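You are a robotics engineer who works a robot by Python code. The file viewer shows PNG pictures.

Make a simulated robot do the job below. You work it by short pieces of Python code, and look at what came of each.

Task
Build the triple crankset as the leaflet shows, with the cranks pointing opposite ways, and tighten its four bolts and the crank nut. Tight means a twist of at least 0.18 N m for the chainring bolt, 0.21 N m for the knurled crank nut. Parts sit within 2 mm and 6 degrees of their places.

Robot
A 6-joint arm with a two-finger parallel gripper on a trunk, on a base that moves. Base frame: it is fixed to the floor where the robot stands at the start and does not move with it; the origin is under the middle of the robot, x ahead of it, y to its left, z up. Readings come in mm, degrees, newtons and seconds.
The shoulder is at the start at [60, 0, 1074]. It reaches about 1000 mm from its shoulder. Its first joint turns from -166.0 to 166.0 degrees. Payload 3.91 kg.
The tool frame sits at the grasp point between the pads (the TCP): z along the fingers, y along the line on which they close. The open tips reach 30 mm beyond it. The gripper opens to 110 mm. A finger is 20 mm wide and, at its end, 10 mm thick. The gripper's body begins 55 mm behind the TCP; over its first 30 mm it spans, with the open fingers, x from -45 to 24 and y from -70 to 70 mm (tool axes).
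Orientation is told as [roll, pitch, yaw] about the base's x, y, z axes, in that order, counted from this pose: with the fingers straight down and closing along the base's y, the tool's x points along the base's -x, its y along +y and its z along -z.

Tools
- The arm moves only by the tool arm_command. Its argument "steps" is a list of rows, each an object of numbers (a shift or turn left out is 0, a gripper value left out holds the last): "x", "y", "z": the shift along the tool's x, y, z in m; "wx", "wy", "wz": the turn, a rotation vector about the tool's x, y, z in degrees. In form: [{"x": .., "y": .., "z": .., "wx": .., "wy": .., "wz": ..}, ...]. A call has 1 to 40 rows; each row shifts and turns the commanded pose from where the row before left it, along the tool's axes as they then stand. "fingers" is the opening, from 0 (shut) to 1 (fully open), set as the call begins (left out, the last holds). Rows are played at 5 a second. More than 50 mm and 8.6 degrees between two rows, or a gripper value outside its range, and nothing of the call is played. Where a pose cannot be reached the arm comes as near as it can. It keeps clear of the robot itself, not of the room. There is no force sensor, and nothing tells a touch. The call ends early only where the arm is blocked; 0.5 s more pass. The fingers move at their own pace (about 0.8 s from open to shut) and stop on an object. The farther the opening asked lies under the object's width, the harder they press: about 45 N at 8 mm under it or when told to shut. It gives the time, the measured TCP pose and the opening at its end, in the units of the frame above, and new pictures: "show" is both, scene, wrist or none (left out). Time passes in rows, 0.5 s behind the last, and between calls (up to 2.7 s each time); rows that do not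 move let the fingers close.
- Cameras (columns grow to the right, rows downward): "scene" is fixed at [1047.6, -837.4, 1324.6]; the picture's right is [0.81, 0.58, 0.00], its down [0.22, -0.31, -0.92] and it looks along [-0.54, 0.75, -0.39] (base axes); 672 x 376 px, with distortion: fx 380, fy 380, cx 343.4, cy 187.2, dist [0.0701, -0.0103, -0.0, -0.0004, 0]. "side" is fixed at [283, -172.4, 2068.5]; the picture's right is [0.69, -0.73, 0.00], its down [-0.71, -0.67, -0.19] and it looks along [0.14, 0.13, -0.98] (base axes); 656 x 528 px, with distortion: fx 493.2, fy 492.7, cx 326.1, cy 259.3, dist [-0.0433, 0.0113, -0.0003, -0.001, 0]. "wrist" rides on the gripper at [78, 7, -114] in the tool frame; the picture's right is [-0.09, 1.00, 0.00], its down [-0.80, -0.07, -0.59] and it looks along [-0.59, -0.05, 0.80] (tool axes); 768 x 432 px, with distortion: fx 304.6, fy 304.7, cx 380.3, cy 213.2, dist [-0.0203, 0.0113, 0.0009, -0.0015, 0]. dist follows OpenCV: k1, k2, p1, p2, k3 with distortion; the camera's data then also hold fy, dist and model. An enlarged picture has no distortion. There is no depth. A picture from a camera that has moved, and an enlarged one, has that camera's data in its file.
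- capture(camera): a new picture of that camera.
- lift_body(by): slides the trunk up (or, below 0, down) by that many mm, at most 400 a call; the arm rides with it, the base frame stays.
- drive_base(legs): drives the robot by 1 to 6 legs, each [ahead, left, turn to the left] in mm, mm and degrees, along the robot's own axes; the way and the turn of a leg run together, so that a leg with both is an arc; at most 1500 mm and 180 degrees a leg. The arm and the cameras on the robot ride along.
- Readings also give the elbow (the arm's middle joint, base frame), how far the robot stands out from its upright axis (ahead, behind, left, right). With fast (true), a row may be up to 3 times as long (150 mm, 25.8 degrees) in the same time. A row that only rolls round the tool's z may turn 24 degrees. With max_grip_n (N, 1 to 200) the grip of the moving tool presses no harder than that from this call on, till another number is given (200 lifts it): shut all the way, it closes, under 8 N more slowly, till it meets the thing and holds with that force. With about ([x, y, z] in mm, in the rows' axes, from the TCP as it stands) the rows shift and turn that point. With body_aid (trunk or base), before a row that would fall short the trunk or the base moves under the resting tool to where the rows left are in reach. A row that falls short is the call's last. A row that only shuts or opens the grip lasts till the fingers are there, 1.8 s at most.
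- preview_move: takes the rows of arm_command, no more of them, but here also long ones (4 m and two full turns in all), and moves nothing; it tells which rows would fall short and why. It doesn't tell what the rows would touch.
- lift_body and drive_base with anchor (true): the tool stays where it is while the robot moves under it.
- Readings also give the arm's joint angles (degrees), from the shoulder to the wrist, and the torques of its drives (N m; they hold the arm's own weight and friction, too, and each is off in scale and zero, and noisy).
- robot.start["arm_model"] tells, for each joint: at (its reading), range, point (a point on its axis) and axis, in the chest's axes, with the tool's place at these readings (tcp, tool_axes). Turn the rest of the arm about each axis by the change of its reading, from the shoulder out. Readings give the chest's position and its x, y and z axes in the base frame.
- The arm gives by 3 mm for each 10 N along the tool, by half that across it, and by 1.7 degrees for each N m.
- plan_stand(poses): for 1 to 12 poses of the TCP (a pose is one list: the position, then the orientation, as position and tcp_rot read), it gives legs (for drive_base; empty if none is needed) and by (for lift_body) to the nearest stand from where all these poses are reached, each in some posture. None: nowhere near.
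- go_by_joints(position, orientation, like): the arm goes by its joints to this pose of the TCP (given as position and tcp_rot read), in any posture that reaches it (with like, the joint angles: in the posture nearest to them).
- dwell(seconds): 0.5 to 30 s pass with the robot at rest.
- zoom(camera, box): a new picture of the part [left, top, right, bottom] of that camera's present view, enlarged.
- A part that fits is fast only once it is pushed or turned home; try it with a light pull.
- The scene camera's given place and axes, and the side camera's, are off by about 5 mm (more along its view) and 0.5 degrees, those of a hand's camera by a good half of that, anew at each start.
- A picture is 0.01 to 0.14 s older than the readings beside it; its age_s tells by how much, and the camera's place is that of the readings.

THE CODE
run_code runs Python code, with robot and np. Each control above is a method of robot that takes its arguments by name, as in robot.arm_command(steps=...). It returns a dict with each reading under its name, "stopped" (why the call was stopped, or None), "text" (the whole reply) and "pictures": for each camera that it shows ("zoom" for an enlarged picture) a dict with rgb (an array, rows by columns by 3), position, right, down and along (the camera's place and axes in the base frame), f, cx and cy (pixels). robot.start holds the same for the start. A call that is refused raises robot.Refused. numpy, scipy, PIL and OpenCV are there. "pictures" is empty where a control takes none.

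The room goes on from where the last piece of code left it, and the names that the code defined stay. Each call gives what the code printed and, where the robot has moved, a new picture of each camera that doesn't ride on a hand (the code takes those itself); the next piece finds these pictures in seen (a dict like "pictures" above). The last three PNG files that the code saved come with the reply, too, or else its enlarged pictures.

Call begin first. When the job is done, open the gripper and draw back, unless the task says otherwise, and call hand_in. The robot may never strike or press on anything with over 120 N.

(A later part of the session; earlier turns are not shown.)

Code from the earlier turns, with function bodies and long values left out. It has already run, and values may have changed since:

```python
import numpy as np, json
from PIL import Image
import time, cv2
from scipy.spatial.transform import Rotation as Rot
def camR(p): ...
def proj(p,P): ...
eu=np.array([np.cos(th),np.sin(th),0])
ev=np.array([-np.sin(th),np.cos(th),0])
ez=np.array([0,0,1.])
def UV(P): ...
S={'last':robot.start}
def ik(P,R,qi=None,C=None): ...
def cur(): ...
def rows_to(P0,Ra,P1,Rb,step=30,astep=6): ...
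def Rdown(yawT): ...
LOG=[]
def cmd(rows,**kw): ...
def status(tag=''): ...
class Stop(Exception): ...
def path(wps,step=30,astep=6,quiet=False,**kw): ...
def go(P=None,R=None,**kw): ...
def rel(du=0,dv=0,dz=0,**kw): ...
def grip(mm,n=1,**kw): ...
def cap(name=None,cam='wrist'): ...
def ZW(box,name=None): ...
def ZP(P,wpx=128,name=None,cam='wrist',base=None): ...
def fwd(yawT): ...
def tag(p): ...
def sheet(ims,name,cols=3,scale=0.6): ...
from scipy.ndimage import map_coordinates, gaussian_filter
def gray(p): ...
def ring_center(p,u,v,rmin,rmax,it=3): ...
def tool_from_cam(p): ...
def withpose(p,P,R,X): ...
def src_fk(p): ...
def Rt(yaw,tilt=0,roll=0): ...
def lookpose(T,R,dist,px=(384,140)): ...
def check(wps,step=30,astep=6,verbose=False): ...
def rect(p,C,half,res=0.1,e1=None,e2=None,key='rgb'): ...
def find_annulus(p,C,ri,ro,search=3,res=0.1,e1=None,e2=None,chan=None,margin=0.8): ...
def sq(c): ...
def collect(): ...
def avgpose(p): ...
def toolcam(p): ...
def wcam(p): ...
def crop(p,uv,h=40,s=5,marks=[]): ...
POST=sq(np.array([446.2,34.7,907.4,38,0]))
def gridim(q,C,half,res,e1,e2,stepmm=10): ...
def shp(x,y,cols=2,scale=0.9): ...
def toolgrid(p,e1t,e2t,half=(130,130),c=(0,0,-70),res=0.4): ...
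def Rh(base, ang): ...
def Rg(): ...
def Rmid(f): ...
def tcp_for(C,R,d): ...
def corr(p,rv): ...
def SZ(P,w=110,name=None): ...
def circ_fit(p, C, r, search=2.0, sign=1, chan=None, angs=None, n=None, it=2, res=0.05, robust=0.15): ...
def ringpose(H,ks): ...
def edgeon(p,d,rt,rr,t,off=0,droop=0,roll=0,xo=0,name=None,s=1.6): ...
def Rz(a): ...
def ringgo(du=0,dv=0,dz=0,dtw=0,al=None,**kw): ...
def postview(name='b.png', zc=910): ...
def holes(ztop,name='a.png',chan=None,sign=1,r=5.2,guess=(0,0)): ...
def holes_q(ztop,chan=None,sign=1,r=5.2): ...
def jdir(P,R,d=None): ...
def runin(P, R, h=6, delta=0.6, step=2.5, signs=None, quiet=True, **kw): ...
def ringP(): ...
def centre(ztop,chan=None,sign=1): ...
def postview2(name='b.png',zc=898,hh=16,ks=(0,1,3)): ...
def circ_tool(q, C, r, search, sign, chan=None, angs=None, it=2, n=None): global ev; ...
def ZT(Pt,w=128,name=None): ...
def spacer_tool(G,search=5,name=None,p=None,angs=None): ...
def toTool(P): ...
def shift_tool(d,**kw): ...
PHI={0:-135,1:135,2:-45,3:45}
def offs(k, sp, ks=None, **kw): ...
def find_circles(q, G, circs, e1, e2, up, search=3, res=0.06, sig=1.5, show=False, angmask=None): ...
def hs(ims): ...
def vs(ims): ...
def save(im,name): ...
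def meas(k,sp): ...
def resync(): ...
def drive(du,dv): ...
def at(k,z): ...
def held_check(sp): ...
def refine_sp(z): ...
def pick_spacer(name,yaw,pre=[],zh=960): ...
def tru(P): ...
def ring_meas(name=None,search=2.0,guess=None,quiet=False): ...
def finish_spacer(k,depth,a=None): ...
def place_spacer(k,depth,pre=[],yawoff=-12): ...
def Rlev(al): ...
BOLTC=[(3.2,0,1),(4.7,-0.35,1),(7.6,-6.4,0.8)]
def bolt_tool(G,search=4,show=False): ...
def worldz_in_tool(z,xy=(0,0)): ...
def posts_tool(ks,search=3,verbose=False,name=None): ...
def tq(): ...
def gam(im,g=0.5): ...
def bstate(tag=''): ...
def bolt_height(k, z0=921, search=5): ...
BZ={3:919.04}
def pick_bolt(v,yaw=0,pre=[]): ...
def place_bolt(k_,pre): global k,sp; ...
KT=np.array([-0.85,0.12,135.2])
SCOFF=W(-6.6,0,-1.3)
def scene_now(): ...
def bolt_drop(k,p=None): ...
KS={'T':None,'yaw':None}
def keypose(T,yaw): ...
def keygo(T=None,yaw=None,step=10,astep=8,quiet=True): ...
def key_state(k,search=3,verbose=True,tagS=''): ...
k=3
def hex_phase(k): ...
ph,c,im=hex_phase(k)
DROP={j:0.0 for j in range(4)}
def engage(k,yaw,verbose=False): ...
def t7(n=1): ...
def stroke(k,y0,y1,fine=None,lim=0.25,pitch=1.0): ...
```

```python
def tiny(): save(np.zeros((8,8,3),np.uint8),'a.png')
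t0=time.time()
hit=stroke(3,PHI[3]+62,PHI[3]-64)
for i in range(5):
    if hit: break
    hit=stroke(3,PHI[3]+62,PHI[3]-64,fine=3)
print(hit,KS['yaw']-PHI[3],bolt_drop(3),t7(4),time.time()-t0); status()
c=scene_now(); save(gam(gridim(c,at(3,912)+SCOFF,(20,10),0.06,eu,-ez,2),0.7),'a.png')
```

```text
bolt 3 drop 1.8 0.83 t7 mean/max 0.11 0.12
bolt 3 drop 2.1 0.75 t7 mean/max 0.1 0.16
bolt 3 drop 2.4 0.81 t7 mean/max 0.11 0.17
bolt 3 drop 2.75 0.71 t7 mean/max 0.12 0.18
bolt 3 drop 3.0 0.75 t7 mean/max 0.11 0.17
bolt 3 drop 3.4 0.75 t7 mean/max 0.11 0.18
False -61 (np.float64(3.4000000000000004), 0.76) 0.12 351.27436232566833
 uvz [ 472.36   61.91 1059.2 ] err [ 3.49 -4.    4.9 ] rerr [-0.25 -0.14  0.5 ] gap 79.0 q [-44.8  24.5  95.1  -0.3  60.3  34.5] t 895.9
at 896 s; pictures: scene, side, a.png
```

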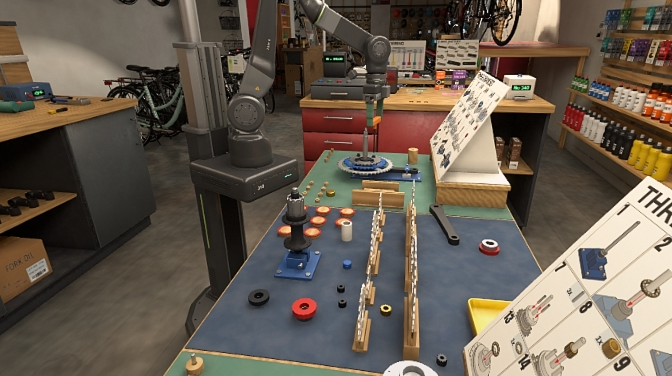

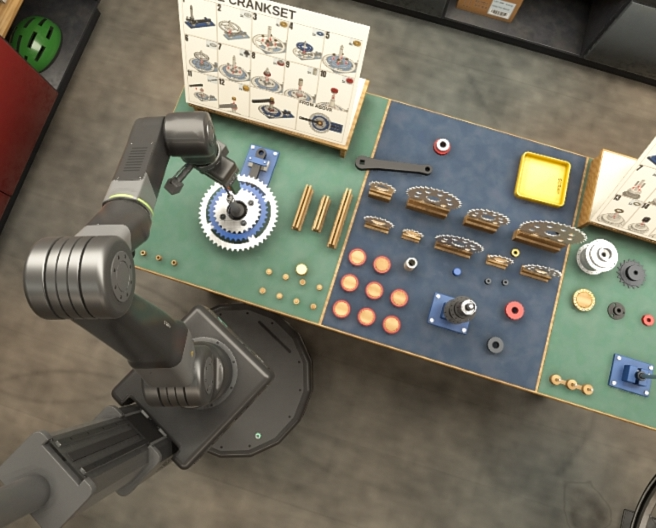

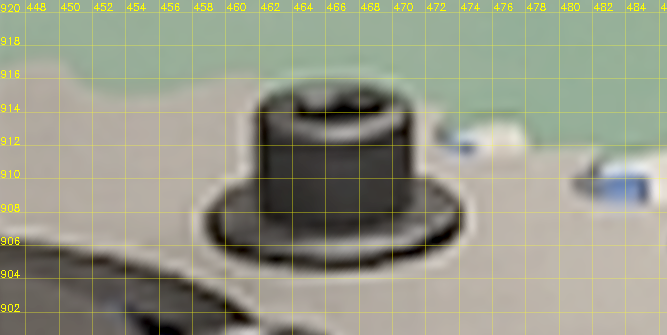

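```python
def keysync():
    P,R=avgpose(cap()); dP=P-S['P']
    yaw=KS['yaw']; dR=Rot.from_matrix(R@S['R'].T).as_rotvec()
    S['P']=P; S['R']=Rot.from_rotvec(dR*0.5).as_matrix()@S['R']; KS['T']=KS['T']+dP
    return dP
_engage=engage
def engage(k,yaw,verbose=False):
    d=keysync()
    if np.linalg.norm(d)>2: print('drift',UV(d))
    return _engage(k,yaw,verbose)
hit=stroke(3,PHI[3]+62,PHI[3]-64,fine=2)
print(hit,KS['yaw']-PHI[3],bolt_drop(3),t7(4)); status()
c=scene_now(); save(gam(gridim(c,at(3,912)+SCOFF,(20,10),0.06,eu,-ez,2),0.7),'a.png')
```

```text
drift [ 4.32 -5.24  4.31]
bolt 3 drop 3.65 0.75 t7 mean/max 0.16 0.29
False -61 (np.float64(3.6500000000000004), 0.75) 0.11249999999999999
 uvz [ 473.44   61.6  1055.6 ] err [ 0.46 -0.01  1.55] rerr [ 0.07 -0.12  0.3 ] gap 79.0 q [-44.6  24.9  95.2   0.1  59.7  34.5] t 939.3
at 939 s; pictures: scene, side, a.png
```

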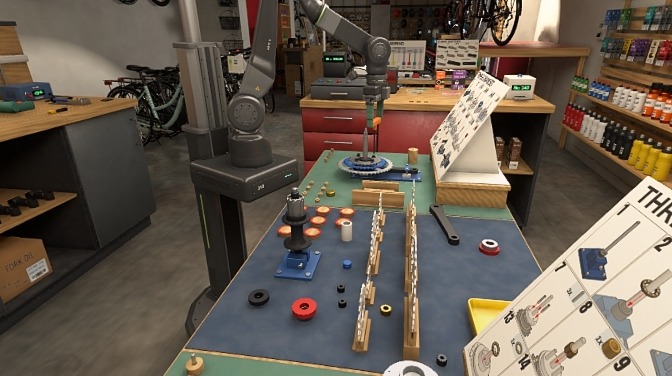

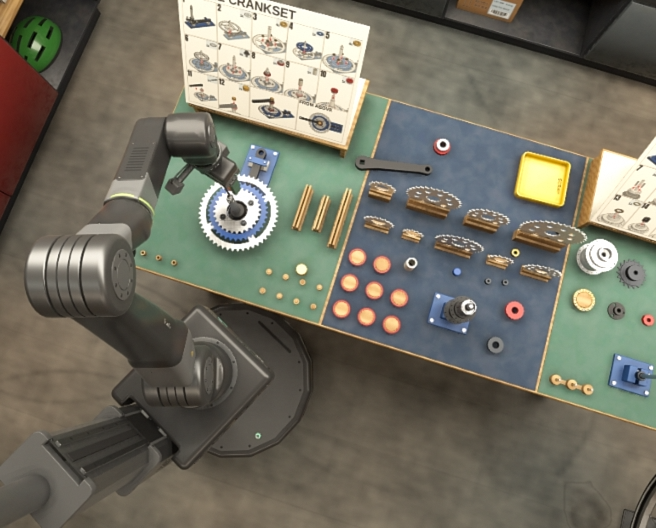

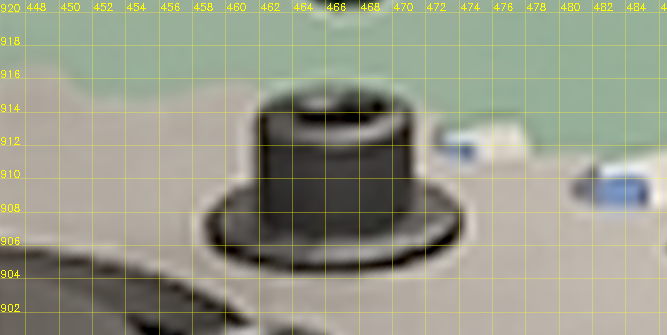

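```python
a=np.array([[l['joint angles'][6],l['joint torques'][6]] for l in LOG[-70:]])
print(np.array([a[i:i+4].mean(0) for i in range(0,68,4)]).T); print(a[-12:].T); tiny()
```

```text
[[-88.47 -85.58 -77.6  -69.6  -61.55 -53.35 -45.88 -37.52 -29.6  -21.4  -13.65  -5.57   2.58  10.55  18.62  26.55  34.2 ]
 [  0.13   0.1    0.16   0.11   0.14   0.14   0.12   0.15   0.17   0.17   0.18   0.18   0.17   0.18   0.18   0.2    0.24]]
[[19.5  21.6  23.5  25.6  27.4  29.7  31.   33.4  35.2  37.2  34.5  34.5 ]
 [ 0.17  0.18  0.21  0.18  0.18  0.22  0.19  0.29  0.22  0.25  0.1   0.09]]
at 939 s; pictures: a.png
```

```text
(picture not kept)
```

```python
T7Z=0.11
def tighten(k,y0,y1,target=0.36,fine=2,show=True):
    engage(k,y0); log=[]; done=False
    while KS['yaw']>y1+0.01:
        keygo(KS['T']-ez*fine/360,max(KS['yaw']-fine,y1)); log.append(t7()-T7Z)
        if log[-1]>target-0.04:
            v=t7(4)-T7Z; log[-1]=v
            if v>=target: done=True; break
    if show: print('t7',np.array(log[-24:]))
    d,c=bolt_drop(k); DROP[k]=d; BZ[k]=919.0-d; print('bolt',k,'drop',round(d,2),'turned',y0-KS['yaw'],'load',round(log[-1],2),'done',done)
    keygo(yaw=KS['yaw']+4,astep=2); keygo(KS['T']+ez*(BZ[k]+3.5-KS['T'][2]),step=4); return done
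print(tighten(3,PHI[3]+62,PHI[3]-64)); tiny()
```

```text
t7 [0.29 0.24 0.2  0.29 0.22 0.24 0.3  0.24 0.29 0.27 0.29 0.3  0.31 0.29 0.32 0.27 0.31 0.32 0.24 0.34 0.33 0.29 0.32 0.36]
bolt 3 drop 3.8 turned 126 load 0.36 done False
False
at 996 s; pictures: scene, side, a.png
```

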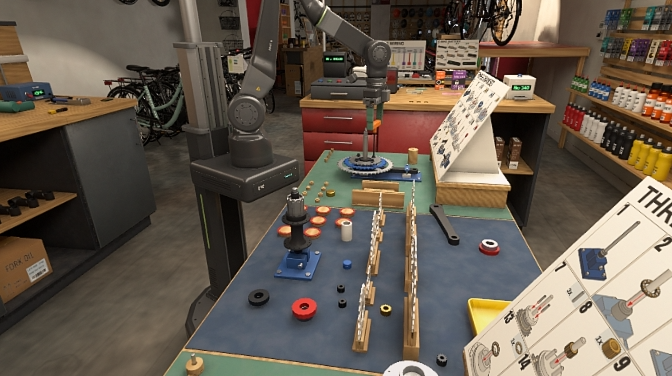

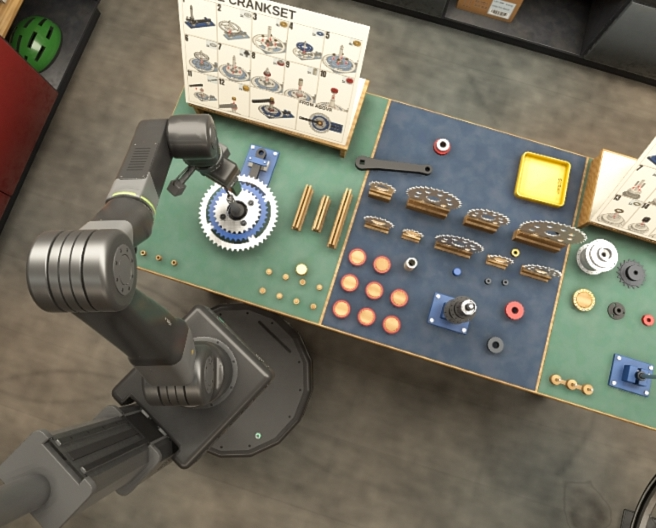

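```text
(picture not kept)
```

```python
import inspect
print(KS,KT,BZ,DROP,POST,PHI,k)
status()
```

```text
{'T': array([396.76, 263.83, 918.7 ]), 'yaw': -15} [ -0.85   0.12 135.2 ] {3: np.float64(915.2), 0: 919.0, 1: 919.0, 2: 919.0} {0: 0.0, 1: 0.0, 2: 0.0, 3: np.float64(3.8000000000000003)} [[372.79 192.16 907.4 ]
 [349.06 240.38 907.4 ]
 [421.01 215.89 907.4 ]
 [397.28 264.11 907.4 ]] {0: -135, 1: 135, 2: -45, 3: 45} 3
 uvz [ 473.93   61.25 1046.7 ] err [ 2.3  -0.41 -7.2 ] rerr [ 0.08  0.29 -0.2 ] gap 79.0 q [-44.6  25.6  95.8   0.2  58.7  33.8] t 995.5
at 996 s; pictures: none, as the robot has not moved
```

```python
S['last']=robot.dwell(seconds=0.5); status()
print(key_state(3))
save(S['bp']['rgb'],'k3.png') if False else None
```

```text
 uvz [ 473.44   61.38 1046.8 ] err [ 1.81 -0.27 -7.1 ] rerr [ 0.03  0.1  -0.2 ] gap 79.0 q [-44.7  25.4  96.1   0.1  58.4  34. ] t 996.0
 lat [-0.67  0.31] h -4.8 cf 2.3 tq [-26.61 -14.09   0.1    0.32] zerr -8.3
(array([-0.74, -0.02,  0.  ]), np.float64(-4.798574375205661), 2.293537139892578)
at 996 s; pictures: scene, side, 2102_zoom.png
```

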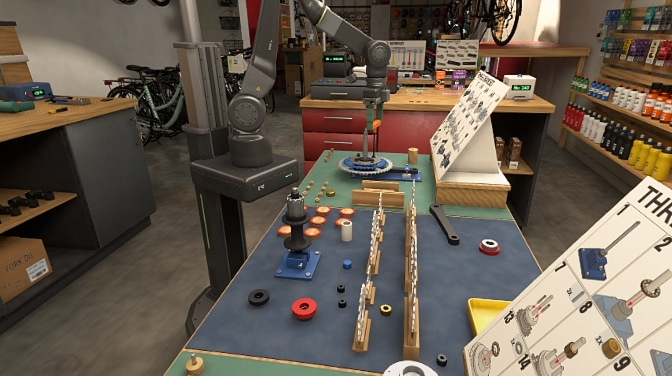

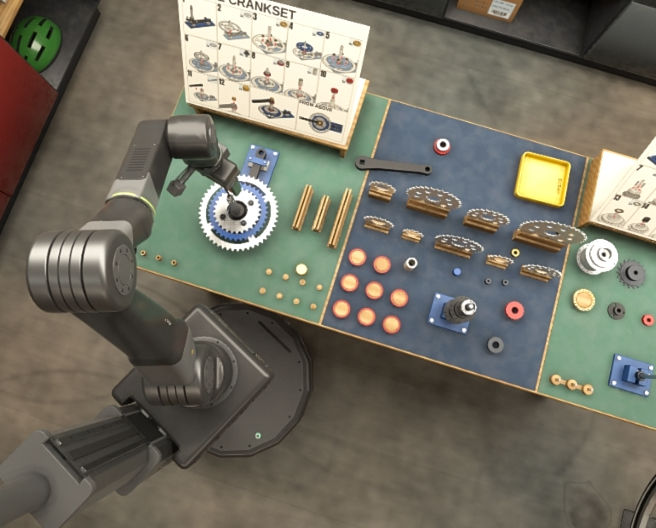

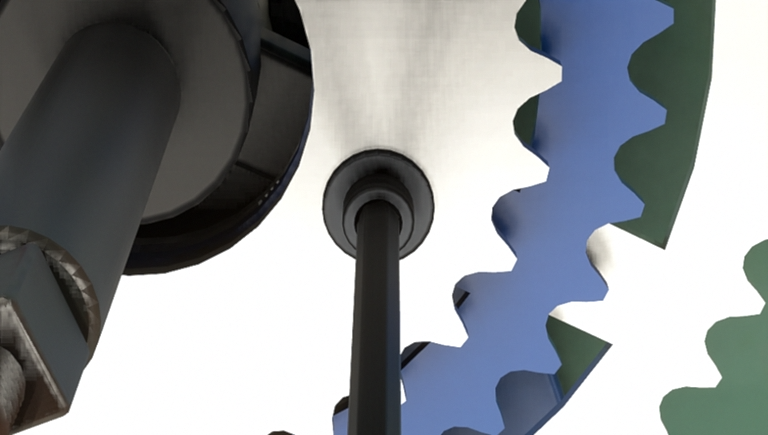

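```python
keygo(KS['T']-ez*7.0,step=3); status(); print(t7(3))
for i in range(6):
    keygo(yaw=KS['yaw']+2,astep=2); v=t7(3); print(KS['yaw'],round(v,2))
    if v<0.13: break
status(); key_state(3); tiny()
```

```text
uvz [ 473.44   61.16 1046.8 ] err [ 1.81 -0.5  -0.1 ] rerr [ 0.12  0.07 -0.1 ] gap 79.0 q [-44.6  25.7  95.9   0.2  58.4  33.7] t 996.8
0.29000000000000004
-13 0.21
-11 0.16
-9 0.14
-7 0.09
 uvz [ 473.8    61.43 1047.  ] err [ 2.18 -0.11  0.1 ] rerr [-0.06  0.31 -0.2 ] gap 79.0 q [-44.6  25.8  95.6   0.1  58.8  25.9] t 1004.1
 lat [-0.26  0.1 ] h -3.32 cf 2.1 tq [-15.62  -7.69  -0.11   0.11] zerr 0.2
at 1004 s; pictures: scene, side, a.png
```

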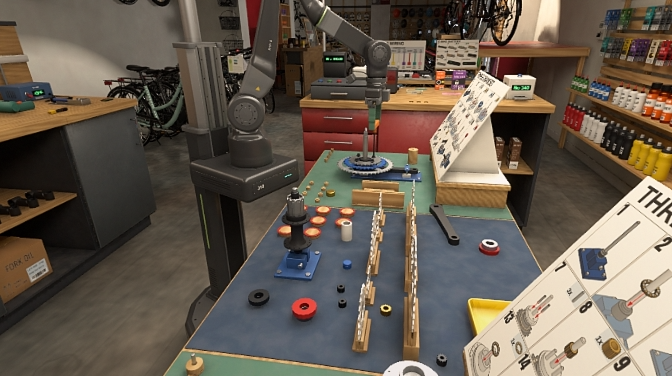

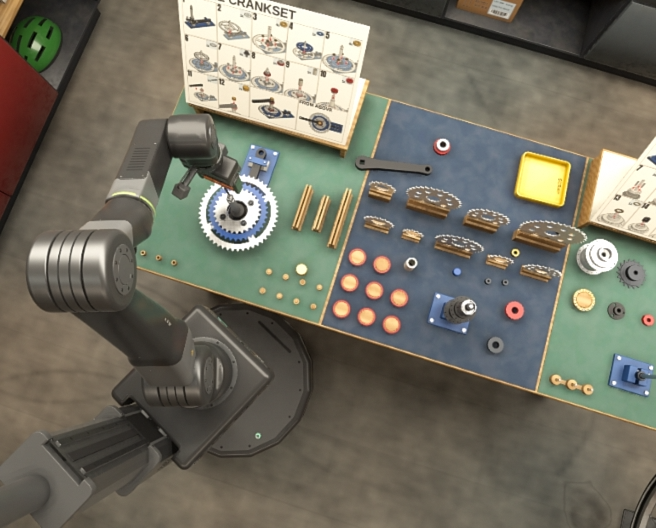

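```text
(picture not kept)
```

```python
keygo(KS['T']+ez*8,step=3); status(); key_state(3)
def unwind_lift(k):
    for i in range(10):
        if t7(2)<0.14 and i>0: break
        keygo(yaw=KS['yaw']+3,astep=3)
    keygo(KS['T']+ez*(BZ[k]+3.5-KS['T'][2]),step=4)
    P,R=cur(); e=(P-S['P'])[2]
    if e<-3: raise Stop('key binds %.1f'%e)
def tighten(k,y0,y1,target=0.31,fine=3,show=True):
    engage(k,y0); log=[]; done=False
    while KS['yaw']>y1+0.01:
        keygo(KS['T']-ez*fine/360,max(KS['yaw']-fine,y1)); log.append(t7()-T7Z)
        if log[-1]>target-0.03:
            v=t7(4)-T7Z; log[-1]=v
            if v>=target: done=True; break
    if show: print('t7',np.array(log[-24:]))
    d,c=bolt_drop(k); DROP[k]=d; BZ[k]=919.0-d; print('bolt',k,'drop',round(d,2),'turned',y0-KS['yaw'],'load',round(log[-1],2),'done',done)
    unwind_lift(k); return done
print(T7Z)
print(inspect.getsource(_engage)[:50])
keygo(KS['T']+ez*25,step=10); status(); key_state(3)
```

```text
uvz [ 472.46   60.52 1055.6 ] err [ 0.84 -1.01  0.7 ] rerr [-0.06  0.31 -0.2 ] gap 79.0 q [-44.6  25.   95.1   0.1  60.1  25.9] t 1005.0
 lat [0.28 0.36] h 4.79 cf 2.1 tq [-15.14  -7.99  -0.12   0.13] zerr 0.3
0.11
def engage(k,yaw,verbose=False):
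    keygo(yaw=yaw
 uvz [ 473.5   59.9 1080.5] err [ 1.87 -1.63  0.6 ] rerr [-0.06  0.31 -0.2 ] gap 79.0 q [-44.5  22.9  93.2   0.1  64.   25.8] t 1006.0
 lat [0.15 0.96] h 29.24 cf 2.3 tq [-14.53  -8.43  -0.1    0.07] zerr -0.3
at 1006 s; pictures: scene, side, 2124_zoom.png, 2127_zoom.png
```

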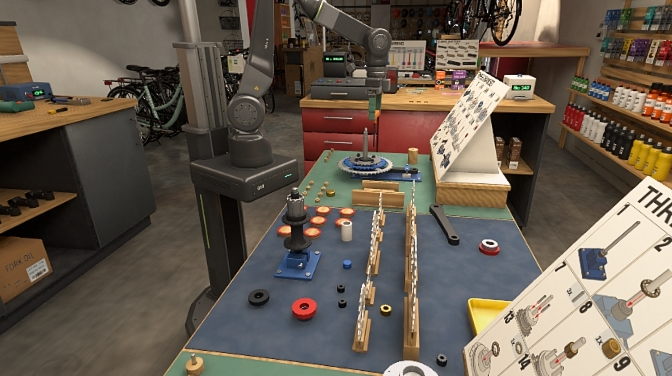

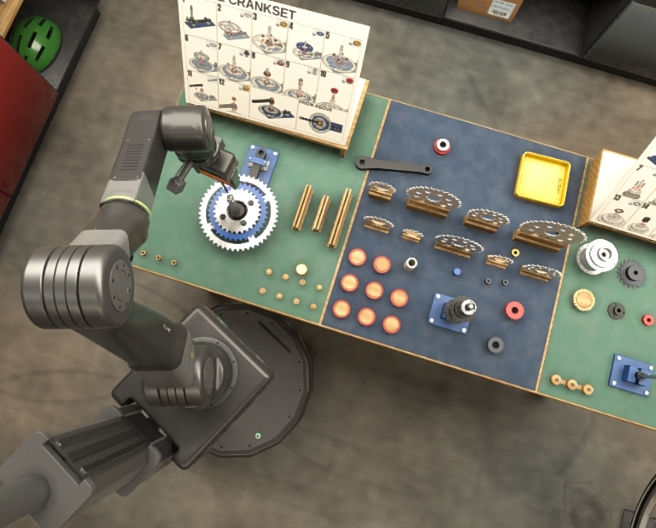

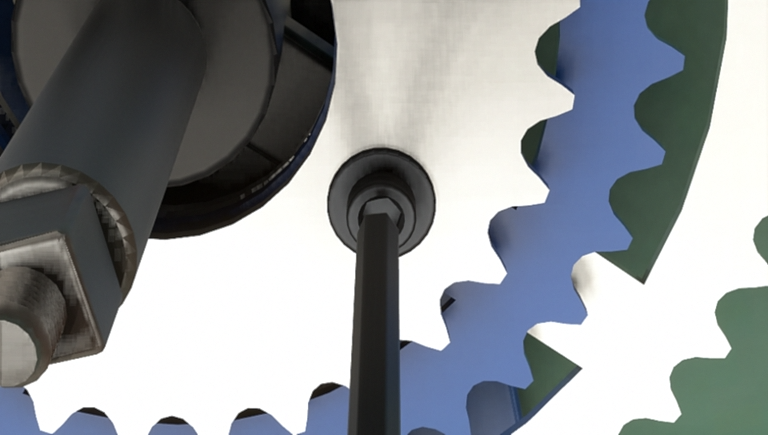

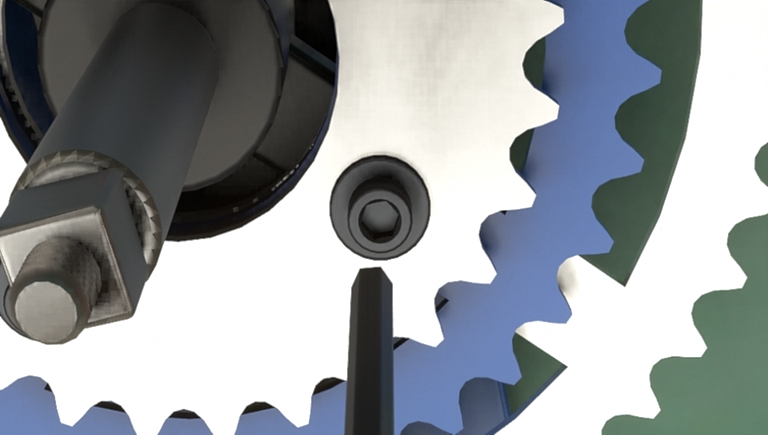

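```python
p=ZT(KT,48); q=toolcam(p); im=p['rgb'].copy()
import cv2
for d in ([0,0,0],[0,2.5,0],[0,-2.5,0],[2.6,0,0],[-2.6,0,0]):
    u,v=proj(q,KT+np.array(d))[0]; cv2.circle(im,(int(u),int(v)),3,(255,0,0),-1)
Image.fromarray(im).save('kt.png')
k=0
keygo(np.r_[KS['T'][:2],1045.],step=25)
print(check([keypose(at(0,1045.),63),keypose(at(0,945.),63),keypose(at(0,915.),107),keypose(at(0,915.),-19)]))
keygo(at(0,1045.),63,step=20); status()
keygo(at(0,945.),step=20); status(); keysync(); key_state(0); ph=hex_phase(0); print(ph[:2]); Image.fromarray(S['bp']['rgb']).save('b0.png')
```

```text
ok  [ 419.05    7.02 1180.2 ] q [-39.   9.  93.  -0.  79. -49.] maxstep 10 wrist [ 419.    7. 1385.] elb [  71.  -10. 1506.]
ok  [ 419.05    7.02 1080.2 ] q [-39.  16. 103.  -0.  62. -49.] maxstep 9 wrist [ 419.    7. 1285.] elb [ 119.    1. 1501.]
ok  [ 419.69    7.05 1050.2 ] q [-39.  19. 105.  -0.  56. -93.] maxstep 9 wrist [ 420.    7. 1255.] elb [ 141.    6. 1497.]
ok  [ 418.49    7.99 1050.2 ] q [-40.  18. 105.  -0.  56.  33.] maxstep 10 wrist [ 419.    8. 1255.] elb [ 140.    6. 1497.]
True
 uvz [ 420.79    6.71 1182.3 ] err [ 1.74 -0.31  2.1 ] rerr [-0.09  0.05 -0.3 ] gap 79.0 q [-39.2   9.2  92.   -0.1  78.8 -49.5] t 1009.8
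 uvz [ 419.62    7.73 1079.1 ] err [ 0.57  0.71 -1.1 ] rerr [-0.09  0.05 -0.2 ] gap 79.0 q [-39.2  15.9 102.7  -0.1  61.4 -49.5] t 1011.3
 lat [-0.41  1.02] h 24.91 cf 1.9 tq [-11.4   -7.86  -0.22   0.16] zerr -0.0
(np.float32(34.08613), np.float32(0.6319751))
at 1011 s; pictures: scene, side, kt.png, b0.png
```

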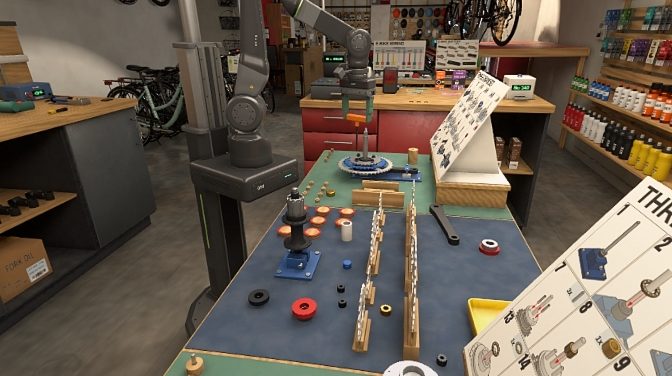

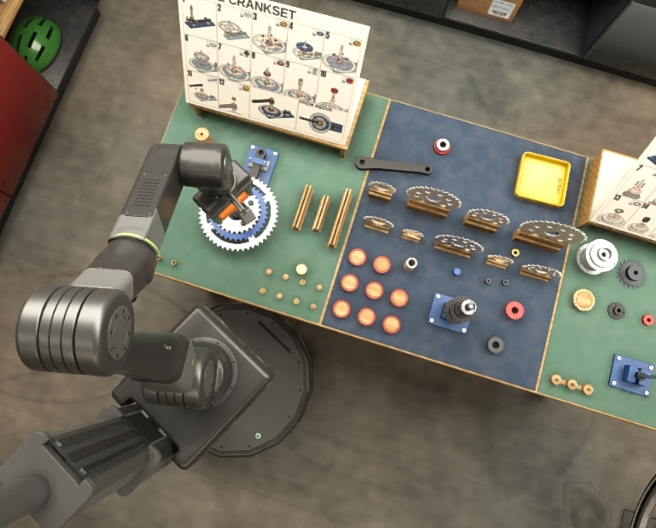

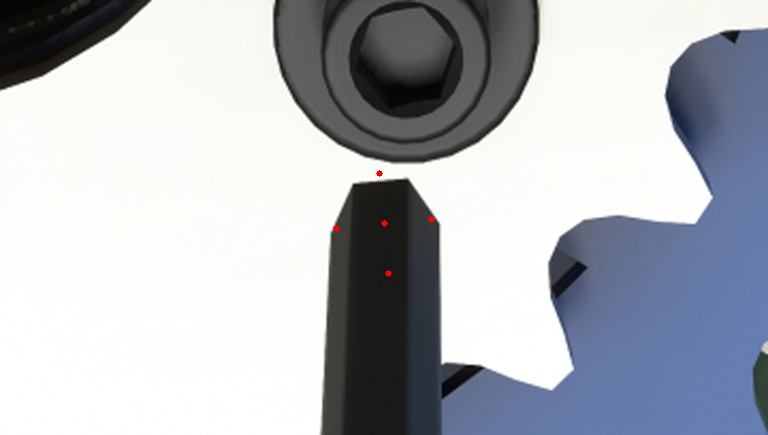

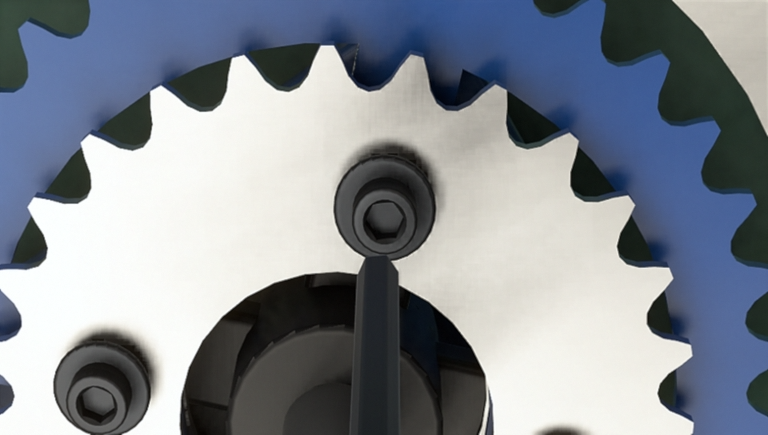

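```python
r=stroke(0,63,-17); print(r); status()
r=stroke(0,107,-19); print(r); status()
tiny()
```

```text
bolt 0 drop 0.15 0.8 t7 mean/max 0.1 0.17
False
 uvz [ 419.93    8.36 1059.2 ] err [ 2.71 -0.17  1.65] rerr [ 0.29 -0.07  0.1 ] gap 79.0 q [-39.3  17.7 104.5   0.4  57.7  27.2] t 1021.8
drift [2.11 0.13 0.76]
bolt 0 drop 0.5 0.8 t7 mean/max 0.11 0.13
False
 uvz [ 417.79    7.85 1059.6 ] err [-1.32 -0.29  2.4 ] rerr [ 0.04 -0.22  0.1 ] gap 79.0 q [-39.3  17.6 104.8  -0.1  57.4  29.4] t 1035.3
at 1035 s; pictures: scene, side, a.png
```

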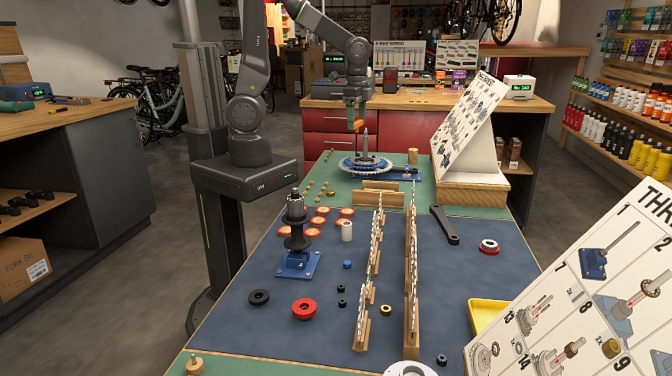

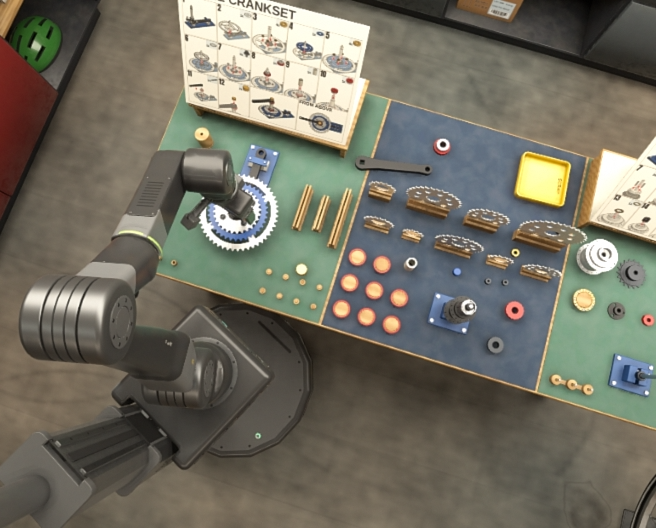

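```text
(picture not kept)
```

```python
def rundown(k,y0,y1,nmax=10):
    for i in range(nmax):
        if DROP[k]>3.15: break
        r=stroke(k,y0,y1)
        if r: print('load early'); return True
        P,R=cur()
        if (P-S['P'])[2]<-3: raise Stop('key binds')
    return False
rundown(0,107,-19,9); status(); tiny()
```

```text
drift [-1.95 -0.51  0.82]
bolt 0 drop 0.9 0.65 t7 mean/max 0.11 0.12
drift [2.95 1.06 0.5 ]
bolt 0 drop 1.2 0.7 t7 mean/max 0.12 0.15
drift [-3.08 -0.4  -1.33]
wiggle lat [-0.72  0.35] h -1.55 cf 1.7 tq [-11.95  -7.65  -0.21   0.09] zerr 1.0
wiggle lat [-0.72  0.13] h -1.33 cf 1.6 tq [-11.74  -7.28  -0.16   0.14] zerr 1.2
wiggle lat [ 0.9  -1.03] h -2.64 cf 1.8 tq [-12.54  -7.2   -0.07   0.15] zerr -0.1
bolt 0 drop 1.6 0.65 t7 mean/max 0.08 0.12
drift [ 0.33 -1.39  1.67]
bolt 0 drop 1.85 0.72 t7 mean/max 0.08 0.09
bolt 0 drop 2.25 0.67 t7 mean/max 0.14 0.19
bolt 0 drop 2.45 0.61 t7 mean/max 0.11 0.15
bolt 0 drop 2.85 0.65 t7 mean/max 0.14 0.16
bolt 0 drop 3.15 0.57 t7 mean/max 0.11 0.13
 uvz [ 419.09    7.77 1055.2 ] err [0.39 0.09 0.65] rerr [-0.06 -0.19 -0.2 ] gap 79.0 q [-39.4  17.8 105.    0.   56.9  29.7] t 1142.4
at 1142 s; pictures: scene, side, a.png
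```

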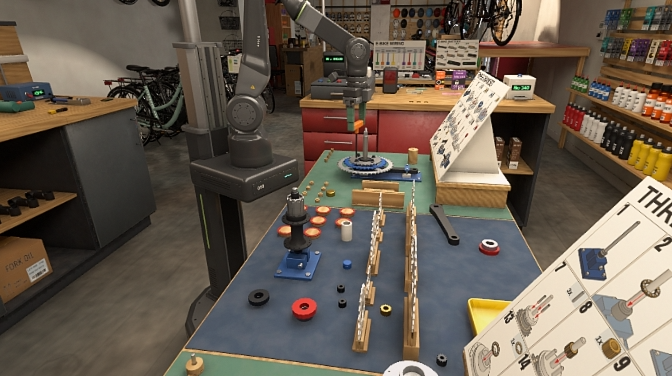

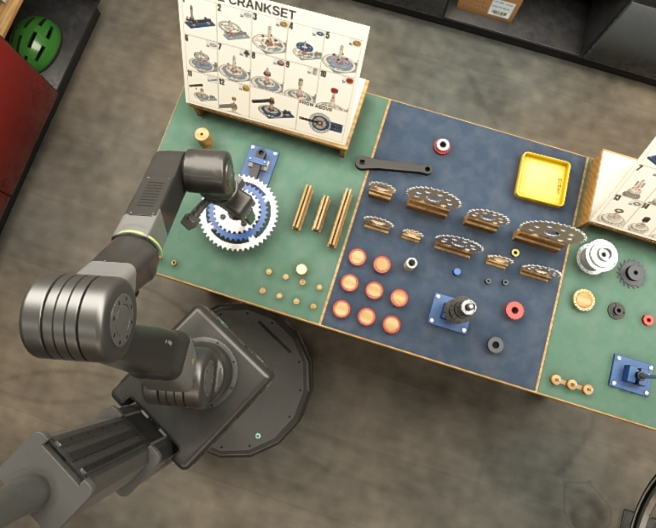

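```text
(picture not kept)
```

```python
d=tighten(0,107,-19,target=0.31,fine=6); status()
if not d: d=tighten(0,107,-19,target=0.31,fine=4); status()
tiny()
```

```text
t7 [ 0.01  0.02  0.03 -0.01  0.02  0.01  0.03  0.03 -0.02 -0.01 -0.03  0.04  0.07  0.06  0.05  0.03  0.03  0.01  0.    0.07  0.02]
bolt 0 drop 3.45 turned 126 load 0.02 done False
 uvz [ 417.83    9.28 1055.4 ] err [-0.65  1.59  1.15] rerr [ 0.04 -0.22  0.2 ] gap 79.0 q [-39.5  17.9 105.    0.1  56.9  29.4] t 1163.3
t7 [0.03 0.04 0.06 0.09 0.04 0.04 0.1  0.13 0.09 0.02 0.02 0.15 0.1  0.07 0.07 0.13 0.16 0.13 0.14 0.12 0.08 0.11 0.16 0.08]
bolt 0 drop 3.7 turned 126 load 0.08 done False
 uvz [ 416.13    8.78 1054.1 ] err [-1.6  -0.13  0.1 ] rerr [0.21 0.36 0.2 ] gap 79.0 q [-39.4  18.2 104.9   0.3  57.2  29.2] t 1191.7
at 1192 s; pictures: scene, side, a.png
```

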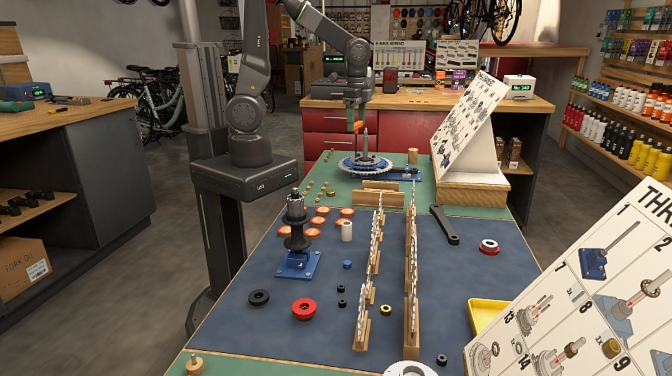

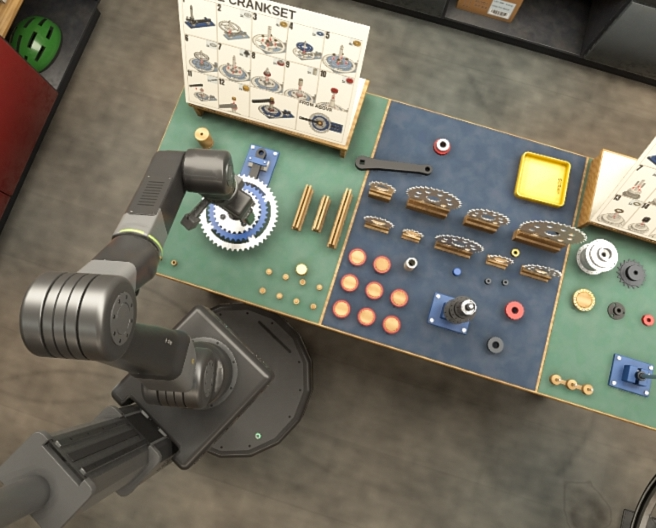

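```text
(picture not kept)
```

```python
d=tighten(0,107,-19,target=0.31,fine=4); status(); key_state(0); tiny()
```

```text
wiggle lat [-0.45  0.06] h -2.91 cf 1.9 tq [-11.85  -7.58  -0.08   0.08] zerr 1.1
t7 [0.13 0.21 0.17 0.2  0.23 0.2  0.18 0.22 0.22 0.26 0.26 0.25 0.26 0.28 0.21 0.21 0.26 0.21 0.18 0.28 0.21 0.26 0.27 0.32]
bolt 0 drop 3.9 turned 126 load 0.32 done True
 uvz [ 416.7    10.17 1054.7 ] err [-1.05  2.54  0.9 ] rerr [-0.09  0.11  0.1 ] gap 79.0 q [-39.7  18.  105.   -0.1  57.   17.9] t 1236.3
 lat [ 0.83 -1.63] h 3.72 cf 2.2 tq [-11.57  -7.62  -0.05   0.07] zerr 0.2
at 1236 s; pictures: scene, side, a.png
```

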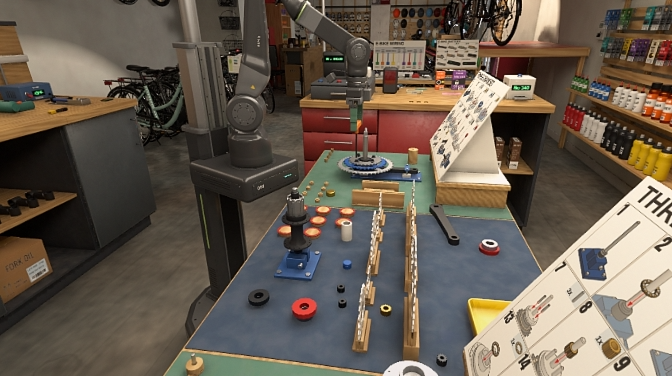

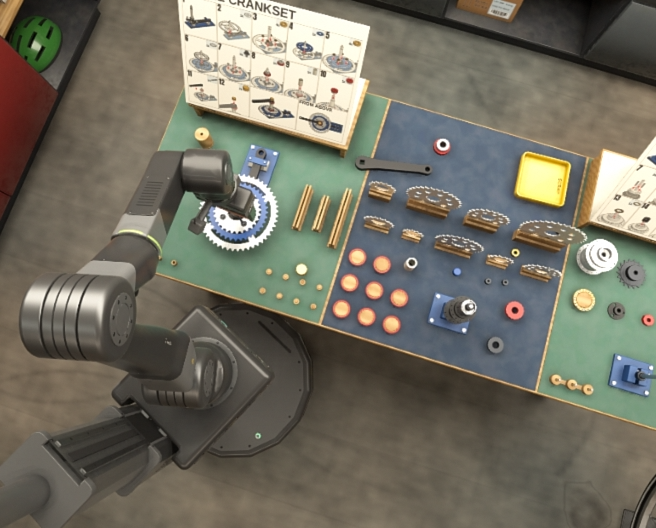

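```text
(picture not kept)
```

```python
k=2
keysync(); keygo(np.r_[KS['T'][:2],1045.],step=20)
print(check([keypose(at(2,1045.),-27),keypose(at(2,945.),-27),keypose(at(2,915.),17),keypose(at(2,915.),-109)]))
keygo(at(2,1045.),-27,step=20); keysync(); keygo(at(2,1045.)); status()
keygo(at(2,945.),step=20); status(); keysync(); key_state(2); ph=hex_phase(2); print(ph[:2]); Image.fromarray(S['bp']['rgb']).save('b0.png')
```

```text
ok  [ 472.26    8.11 1180.2 ] q [-38.  16.  84.  -0.  79.  39.] maxstep 7 wrist [ 472.    8. 1385.] elb [ 121.    0. 1500.]
ok  [ 472.26    8.11 1080.2 ] q [-38.  22.  94.  -0.  64.  39.] maxstep 8 wrist [ 472.    8. 1285.] elb [ 165.    9. 1490.]
ok  [ 472.29    7.47 1050.2 ] q [-38.  25.  97.  -0.  59.  -5.] maxstep 9 wrist [ 472.    7. 1255.] elb [ 183.   13. 1485.]
ok  [ 473.23    8.67 1050.2 ] q [-38.  25.  96.  -0.  59. 121.] maxstep 10 wrist [ 473.    9. 1255.] elb [ 184.   14. 1484.]
True
 uvz [ 472.3     9.45 1182.1 ] err [0.04 1.34 1.9 ] rerr [0. 0. 0.] gap 79.0 q [-37.8  16.   84.4  -0.1  79.5  39.1] t 1239.7
 uvz [ 472.79    9.32 1082.7 ] err [0.53 1.21 2.5 ] rerr [0.05 0.09 0.  ] gap 79.0 q [-37.7  21.8  94.4  -0.1  63.7  39.1] t 1241.3
 lat [ 0.95 -0.07] h 28.01 cf 2.0 tq [-14.61  -8.47  -0.04   0.15] zerr -0.0
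(np.float32(2.809061), np.float32(0.6510957))
at 1241 s; pictures: scene, side, b0.png
```

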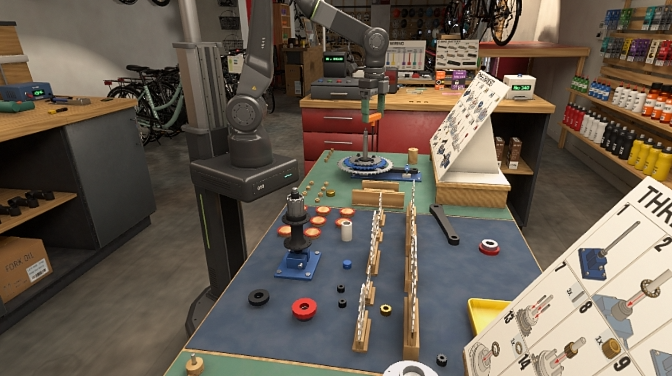

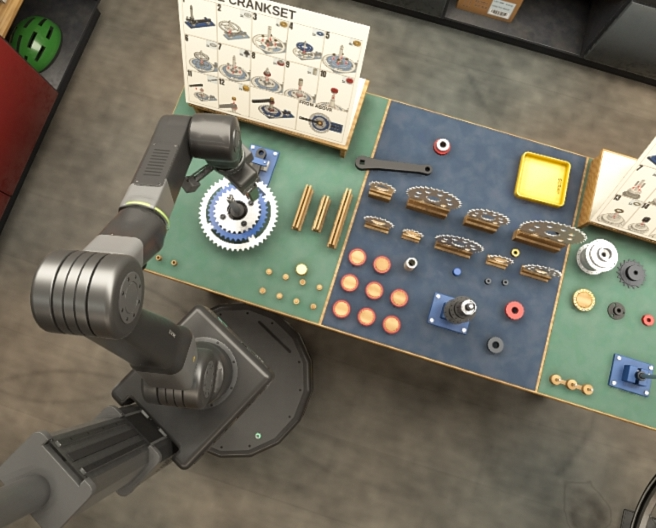

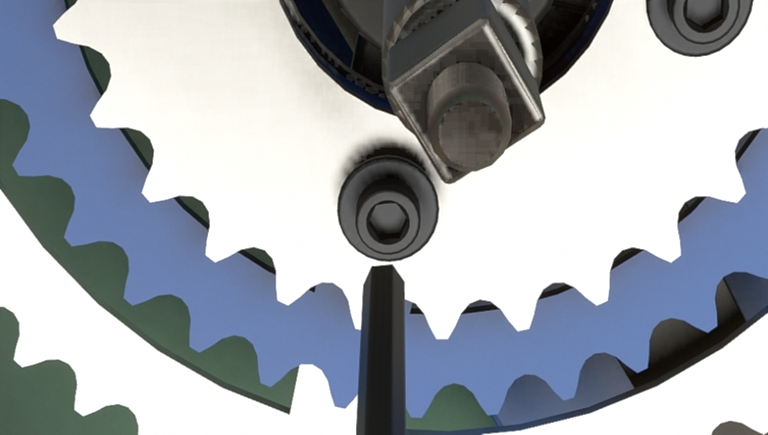

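```python
r=stroke(2,-27,-107); print(r); status()
if not r: rundown(2,17,-109,9)
status(); tiny()
```

```text
bolt 2 drop 0.2 0.81 t7 mean/max 0.09 0.12
False
 uvz [ 472.8    8.2 1056.7] err [-0.05 -0.07 -0.8 ] rerr [ 0.   0.  -0.2] gap 79.0 q [-37.6  24.2  95.9   0.1  59.9 115.9] t 1249.5
bolt 2 drop 0.6 0.92 t7 mean/max 0.11 0.12
bolt 2 drop 0.85 0.86 t7 mean/max 0.09 0.11
drift [-1.    1.13  2.82]
bolt 2 drop 1.2 0.87 t7 mean/max 0.12 0.19
bolt 2 drop 1.55 0.76 t7 mean/max 0.11 0.14
bolt 2 drop 1.85 0.81 t7 mean/max 0.14 0.15
bolt 2 drop 2.25 0.75 t7 mean/max 0.13 0.15
bolt 2 drop 2.5 0.73 t7 mean/max 0.13 0.16
bolt 2 drop 2.85 0.7 t7 mean/max 0.13 0.16
bolt 2 drop 3.15 0.59 t7 mean/max 0.07 0.09
 uvz [ 472.48    9.36 1055.4 ] err [-0.15  0.62  0.85] rerr [ 0.01  0.41 -0.  ] gap 79.0 q [-37.8  24.4  96.    0.1  59.9 117.9] t 1363.8
at 1364 s; pictures: scene, side, a.png
```

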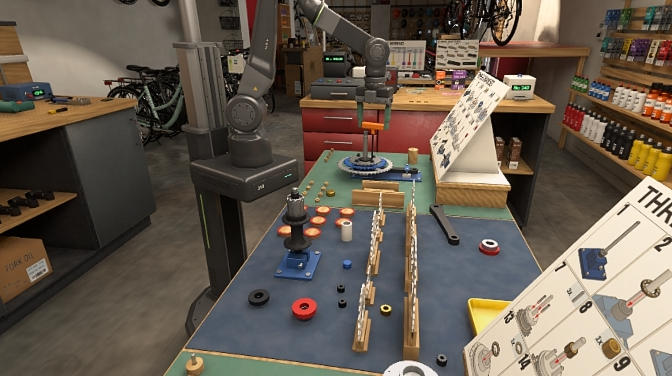

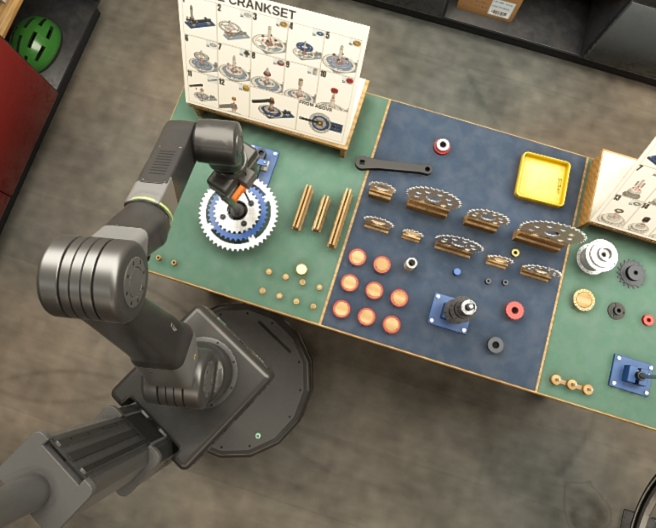

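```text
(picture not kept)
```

```python
for i,f in enumerate((7,5,4)):
    d=tighten(2,17,-109,target=0.31,fine=f)
    if d: break
status(); key_state(2); tiny()
```

```text
t7 [-0.03 -0.01  0.01  0.06  0.05  0.   -0.02  0.    0.   -0.02  0.    0.02  0.    0.    0.02  0.05  0.01  0.05]
bolt 2 drop 3.5 turned 126 load 0.05 done False
t7 [ 0.03  0.02  0.03 -0.04  0.04  0.06  0.04  0.03 -0.02  0.03 -0.02 -0.02  0.04  0.06 -0.03  0.02  0.06  0.02  0.07 -0.01  0.03  0.04 -0.02  0.03]
bolt 2 drop 3.8 turned 126 load 0.03 done False
wiggle lat [-0.46 -0.12] h -2.97 cf 2.3 tq [-15.29  -7.51  -0.37   0.12] zerr -0.1
t7 [0.06 0.06 0.04 0.09 0.09 0.05 0.11 0.09 0.07 0.14 0.15 0.17 0.17 0.19 0.22 0.23 0.22 0.15 0.25 0.25 0.17 0.22 0.28 0.22]
bolt 2 drop 4.0 turned 126 load 0.22 done False
 uvz [ 475.11    9.29 1054.2 ] err [ 2.   -0.76  0.5 ] rerr [-0.31 -0.44  0.1 ] gap 79.0 q [-37.9  24.3  96.4  -0.4  58.8 115.2] t 1446.0
 lat [-2.28 -0.32] h 3.46 cf 1.9 tq [-14.94  -7.53  -0.09   0.09] zerr -0.0
at 1446 s; pictures: scene, side, a.png
```

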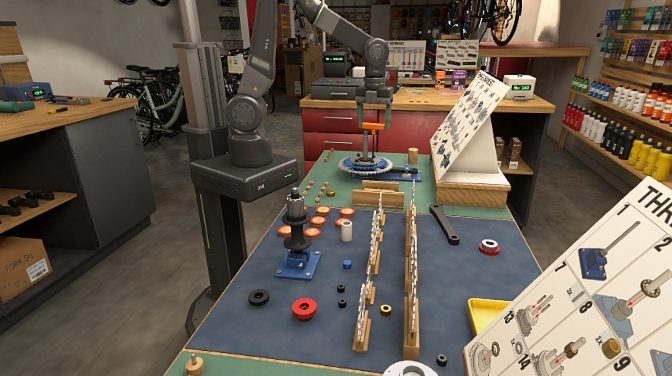

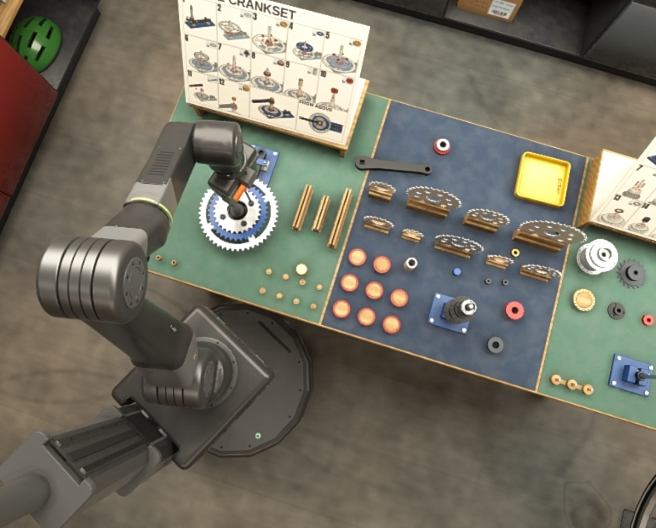

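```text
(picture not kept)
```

```python
d=tighten(2,-35,-109,target=0.31,fine=4)
status(); key_state(2); tiny()
```

```text
drift [ 1.84 -0.78 -0.05]
t7 [-0.02 -0.01  0.09  0.22  0.25  0.25  0.27  0.27  0.25  0.28  0.3   0.28  0.31  0.32]
bolt 2 drop 4.05 turned 56 load 0.32 done True
 uvz [ 473.37    9.59 1053.4 ] err [-1.02  0.65 -0.25] rerr [-0.1  -0.02 -0.1 ] gap 79.0 q [-37.9  24.4  96.2  -0.1  59.3  91.1] t 1481.3
 lat [-0.97 -1.06] h 3.12 cf 2.1 tq [-14.39  -7.9   -0.06   0.12] zerr -0.4
at 1481 s; pictures: scene, side, a.png
```

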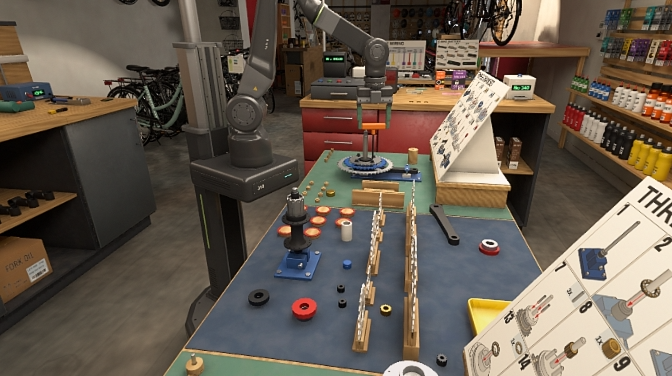

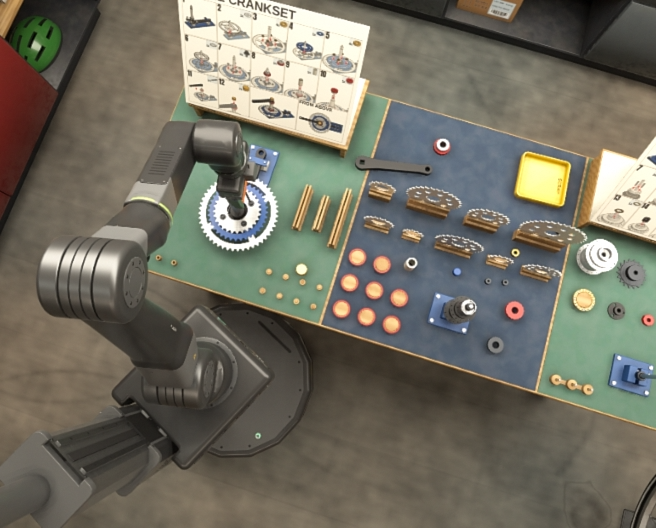

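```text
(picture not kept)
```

```python
k=1
keysync(); keygo(np.r_[KS['T'][:2],1045.],step=20)
print(check([keypose(at(1,1045.),-27),keypose(at(1,945.),-27),keypose(at(1,915.),17),keypose(at(1,915.),-109)]))
keygo(at(1,1045.),-27,step=20); keysync(); keygo(at(1,1045.)); status()
keygo(at(1,945.),step=20); status(); keysync(); key_state(1); ph=hex_phase(1); print(ph[:2]); Image.fromarray(S['bp']['rgb']).save('b0.png')
print(bolt_drop(1))
```

```text
ok  [ 418.52   61.85 1180.2 ] q [-48.  10.  92.  -0.  78.  49.] maxstep 7 wrist [ 419.   62. 1385.] elb [  76.   -5. 1507.]
ok  [ 418.52   61.85 1080.2 ] q [-48.  17. 102.  -0.  62.  49.] maxstep 9 wrist [ 419.   62. 1285.] elb [ 123.   14. 1501.]
ok  [ 418.55   61.21 1050.2 ] q [-47.  19. 104.  -0.  56.   5.] maxstep 9 wrist [ 419.   61. 1255.] elb [ 142.   21. 1497.]
ok  [ 419.49   62.41 1050.2 ] q [-48.  20. 104.  -0.  56. 131.] maxstep 10 wrist [ 420.   63. 1255.] elb [ 143.   22. 1496.]
True
 uvz [ 418.62   60.05 1180.7 ] err [ 0.1 -1.8  0.5] rerr [ 0.09 -0.05 -0.1 ] gap 79.0 q [-47.2   9.9  91.4   0.1  78.7  48.3] t 1485.4
 uvz [ 419.05   62.06 1078.6 ] err [ 0.54  0.21 -1.6 ] rerr [ 0.05  0.09 -0.1 ] gap 79.0 q [-47.3  16.7 101.7   0.2  61.6  48.4] t 1486.8
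 lat [-0.2  -0.06] h 24.03 cf 1.9 tq [-12.47  -8.11  -0.14   0.06] zerr -0.0
(np.float32(2.4361572), np.float32(0.62525517))
(np.float64(0.0), 0.96)
at 1487 s; pictures: scene, side, b0.png
```

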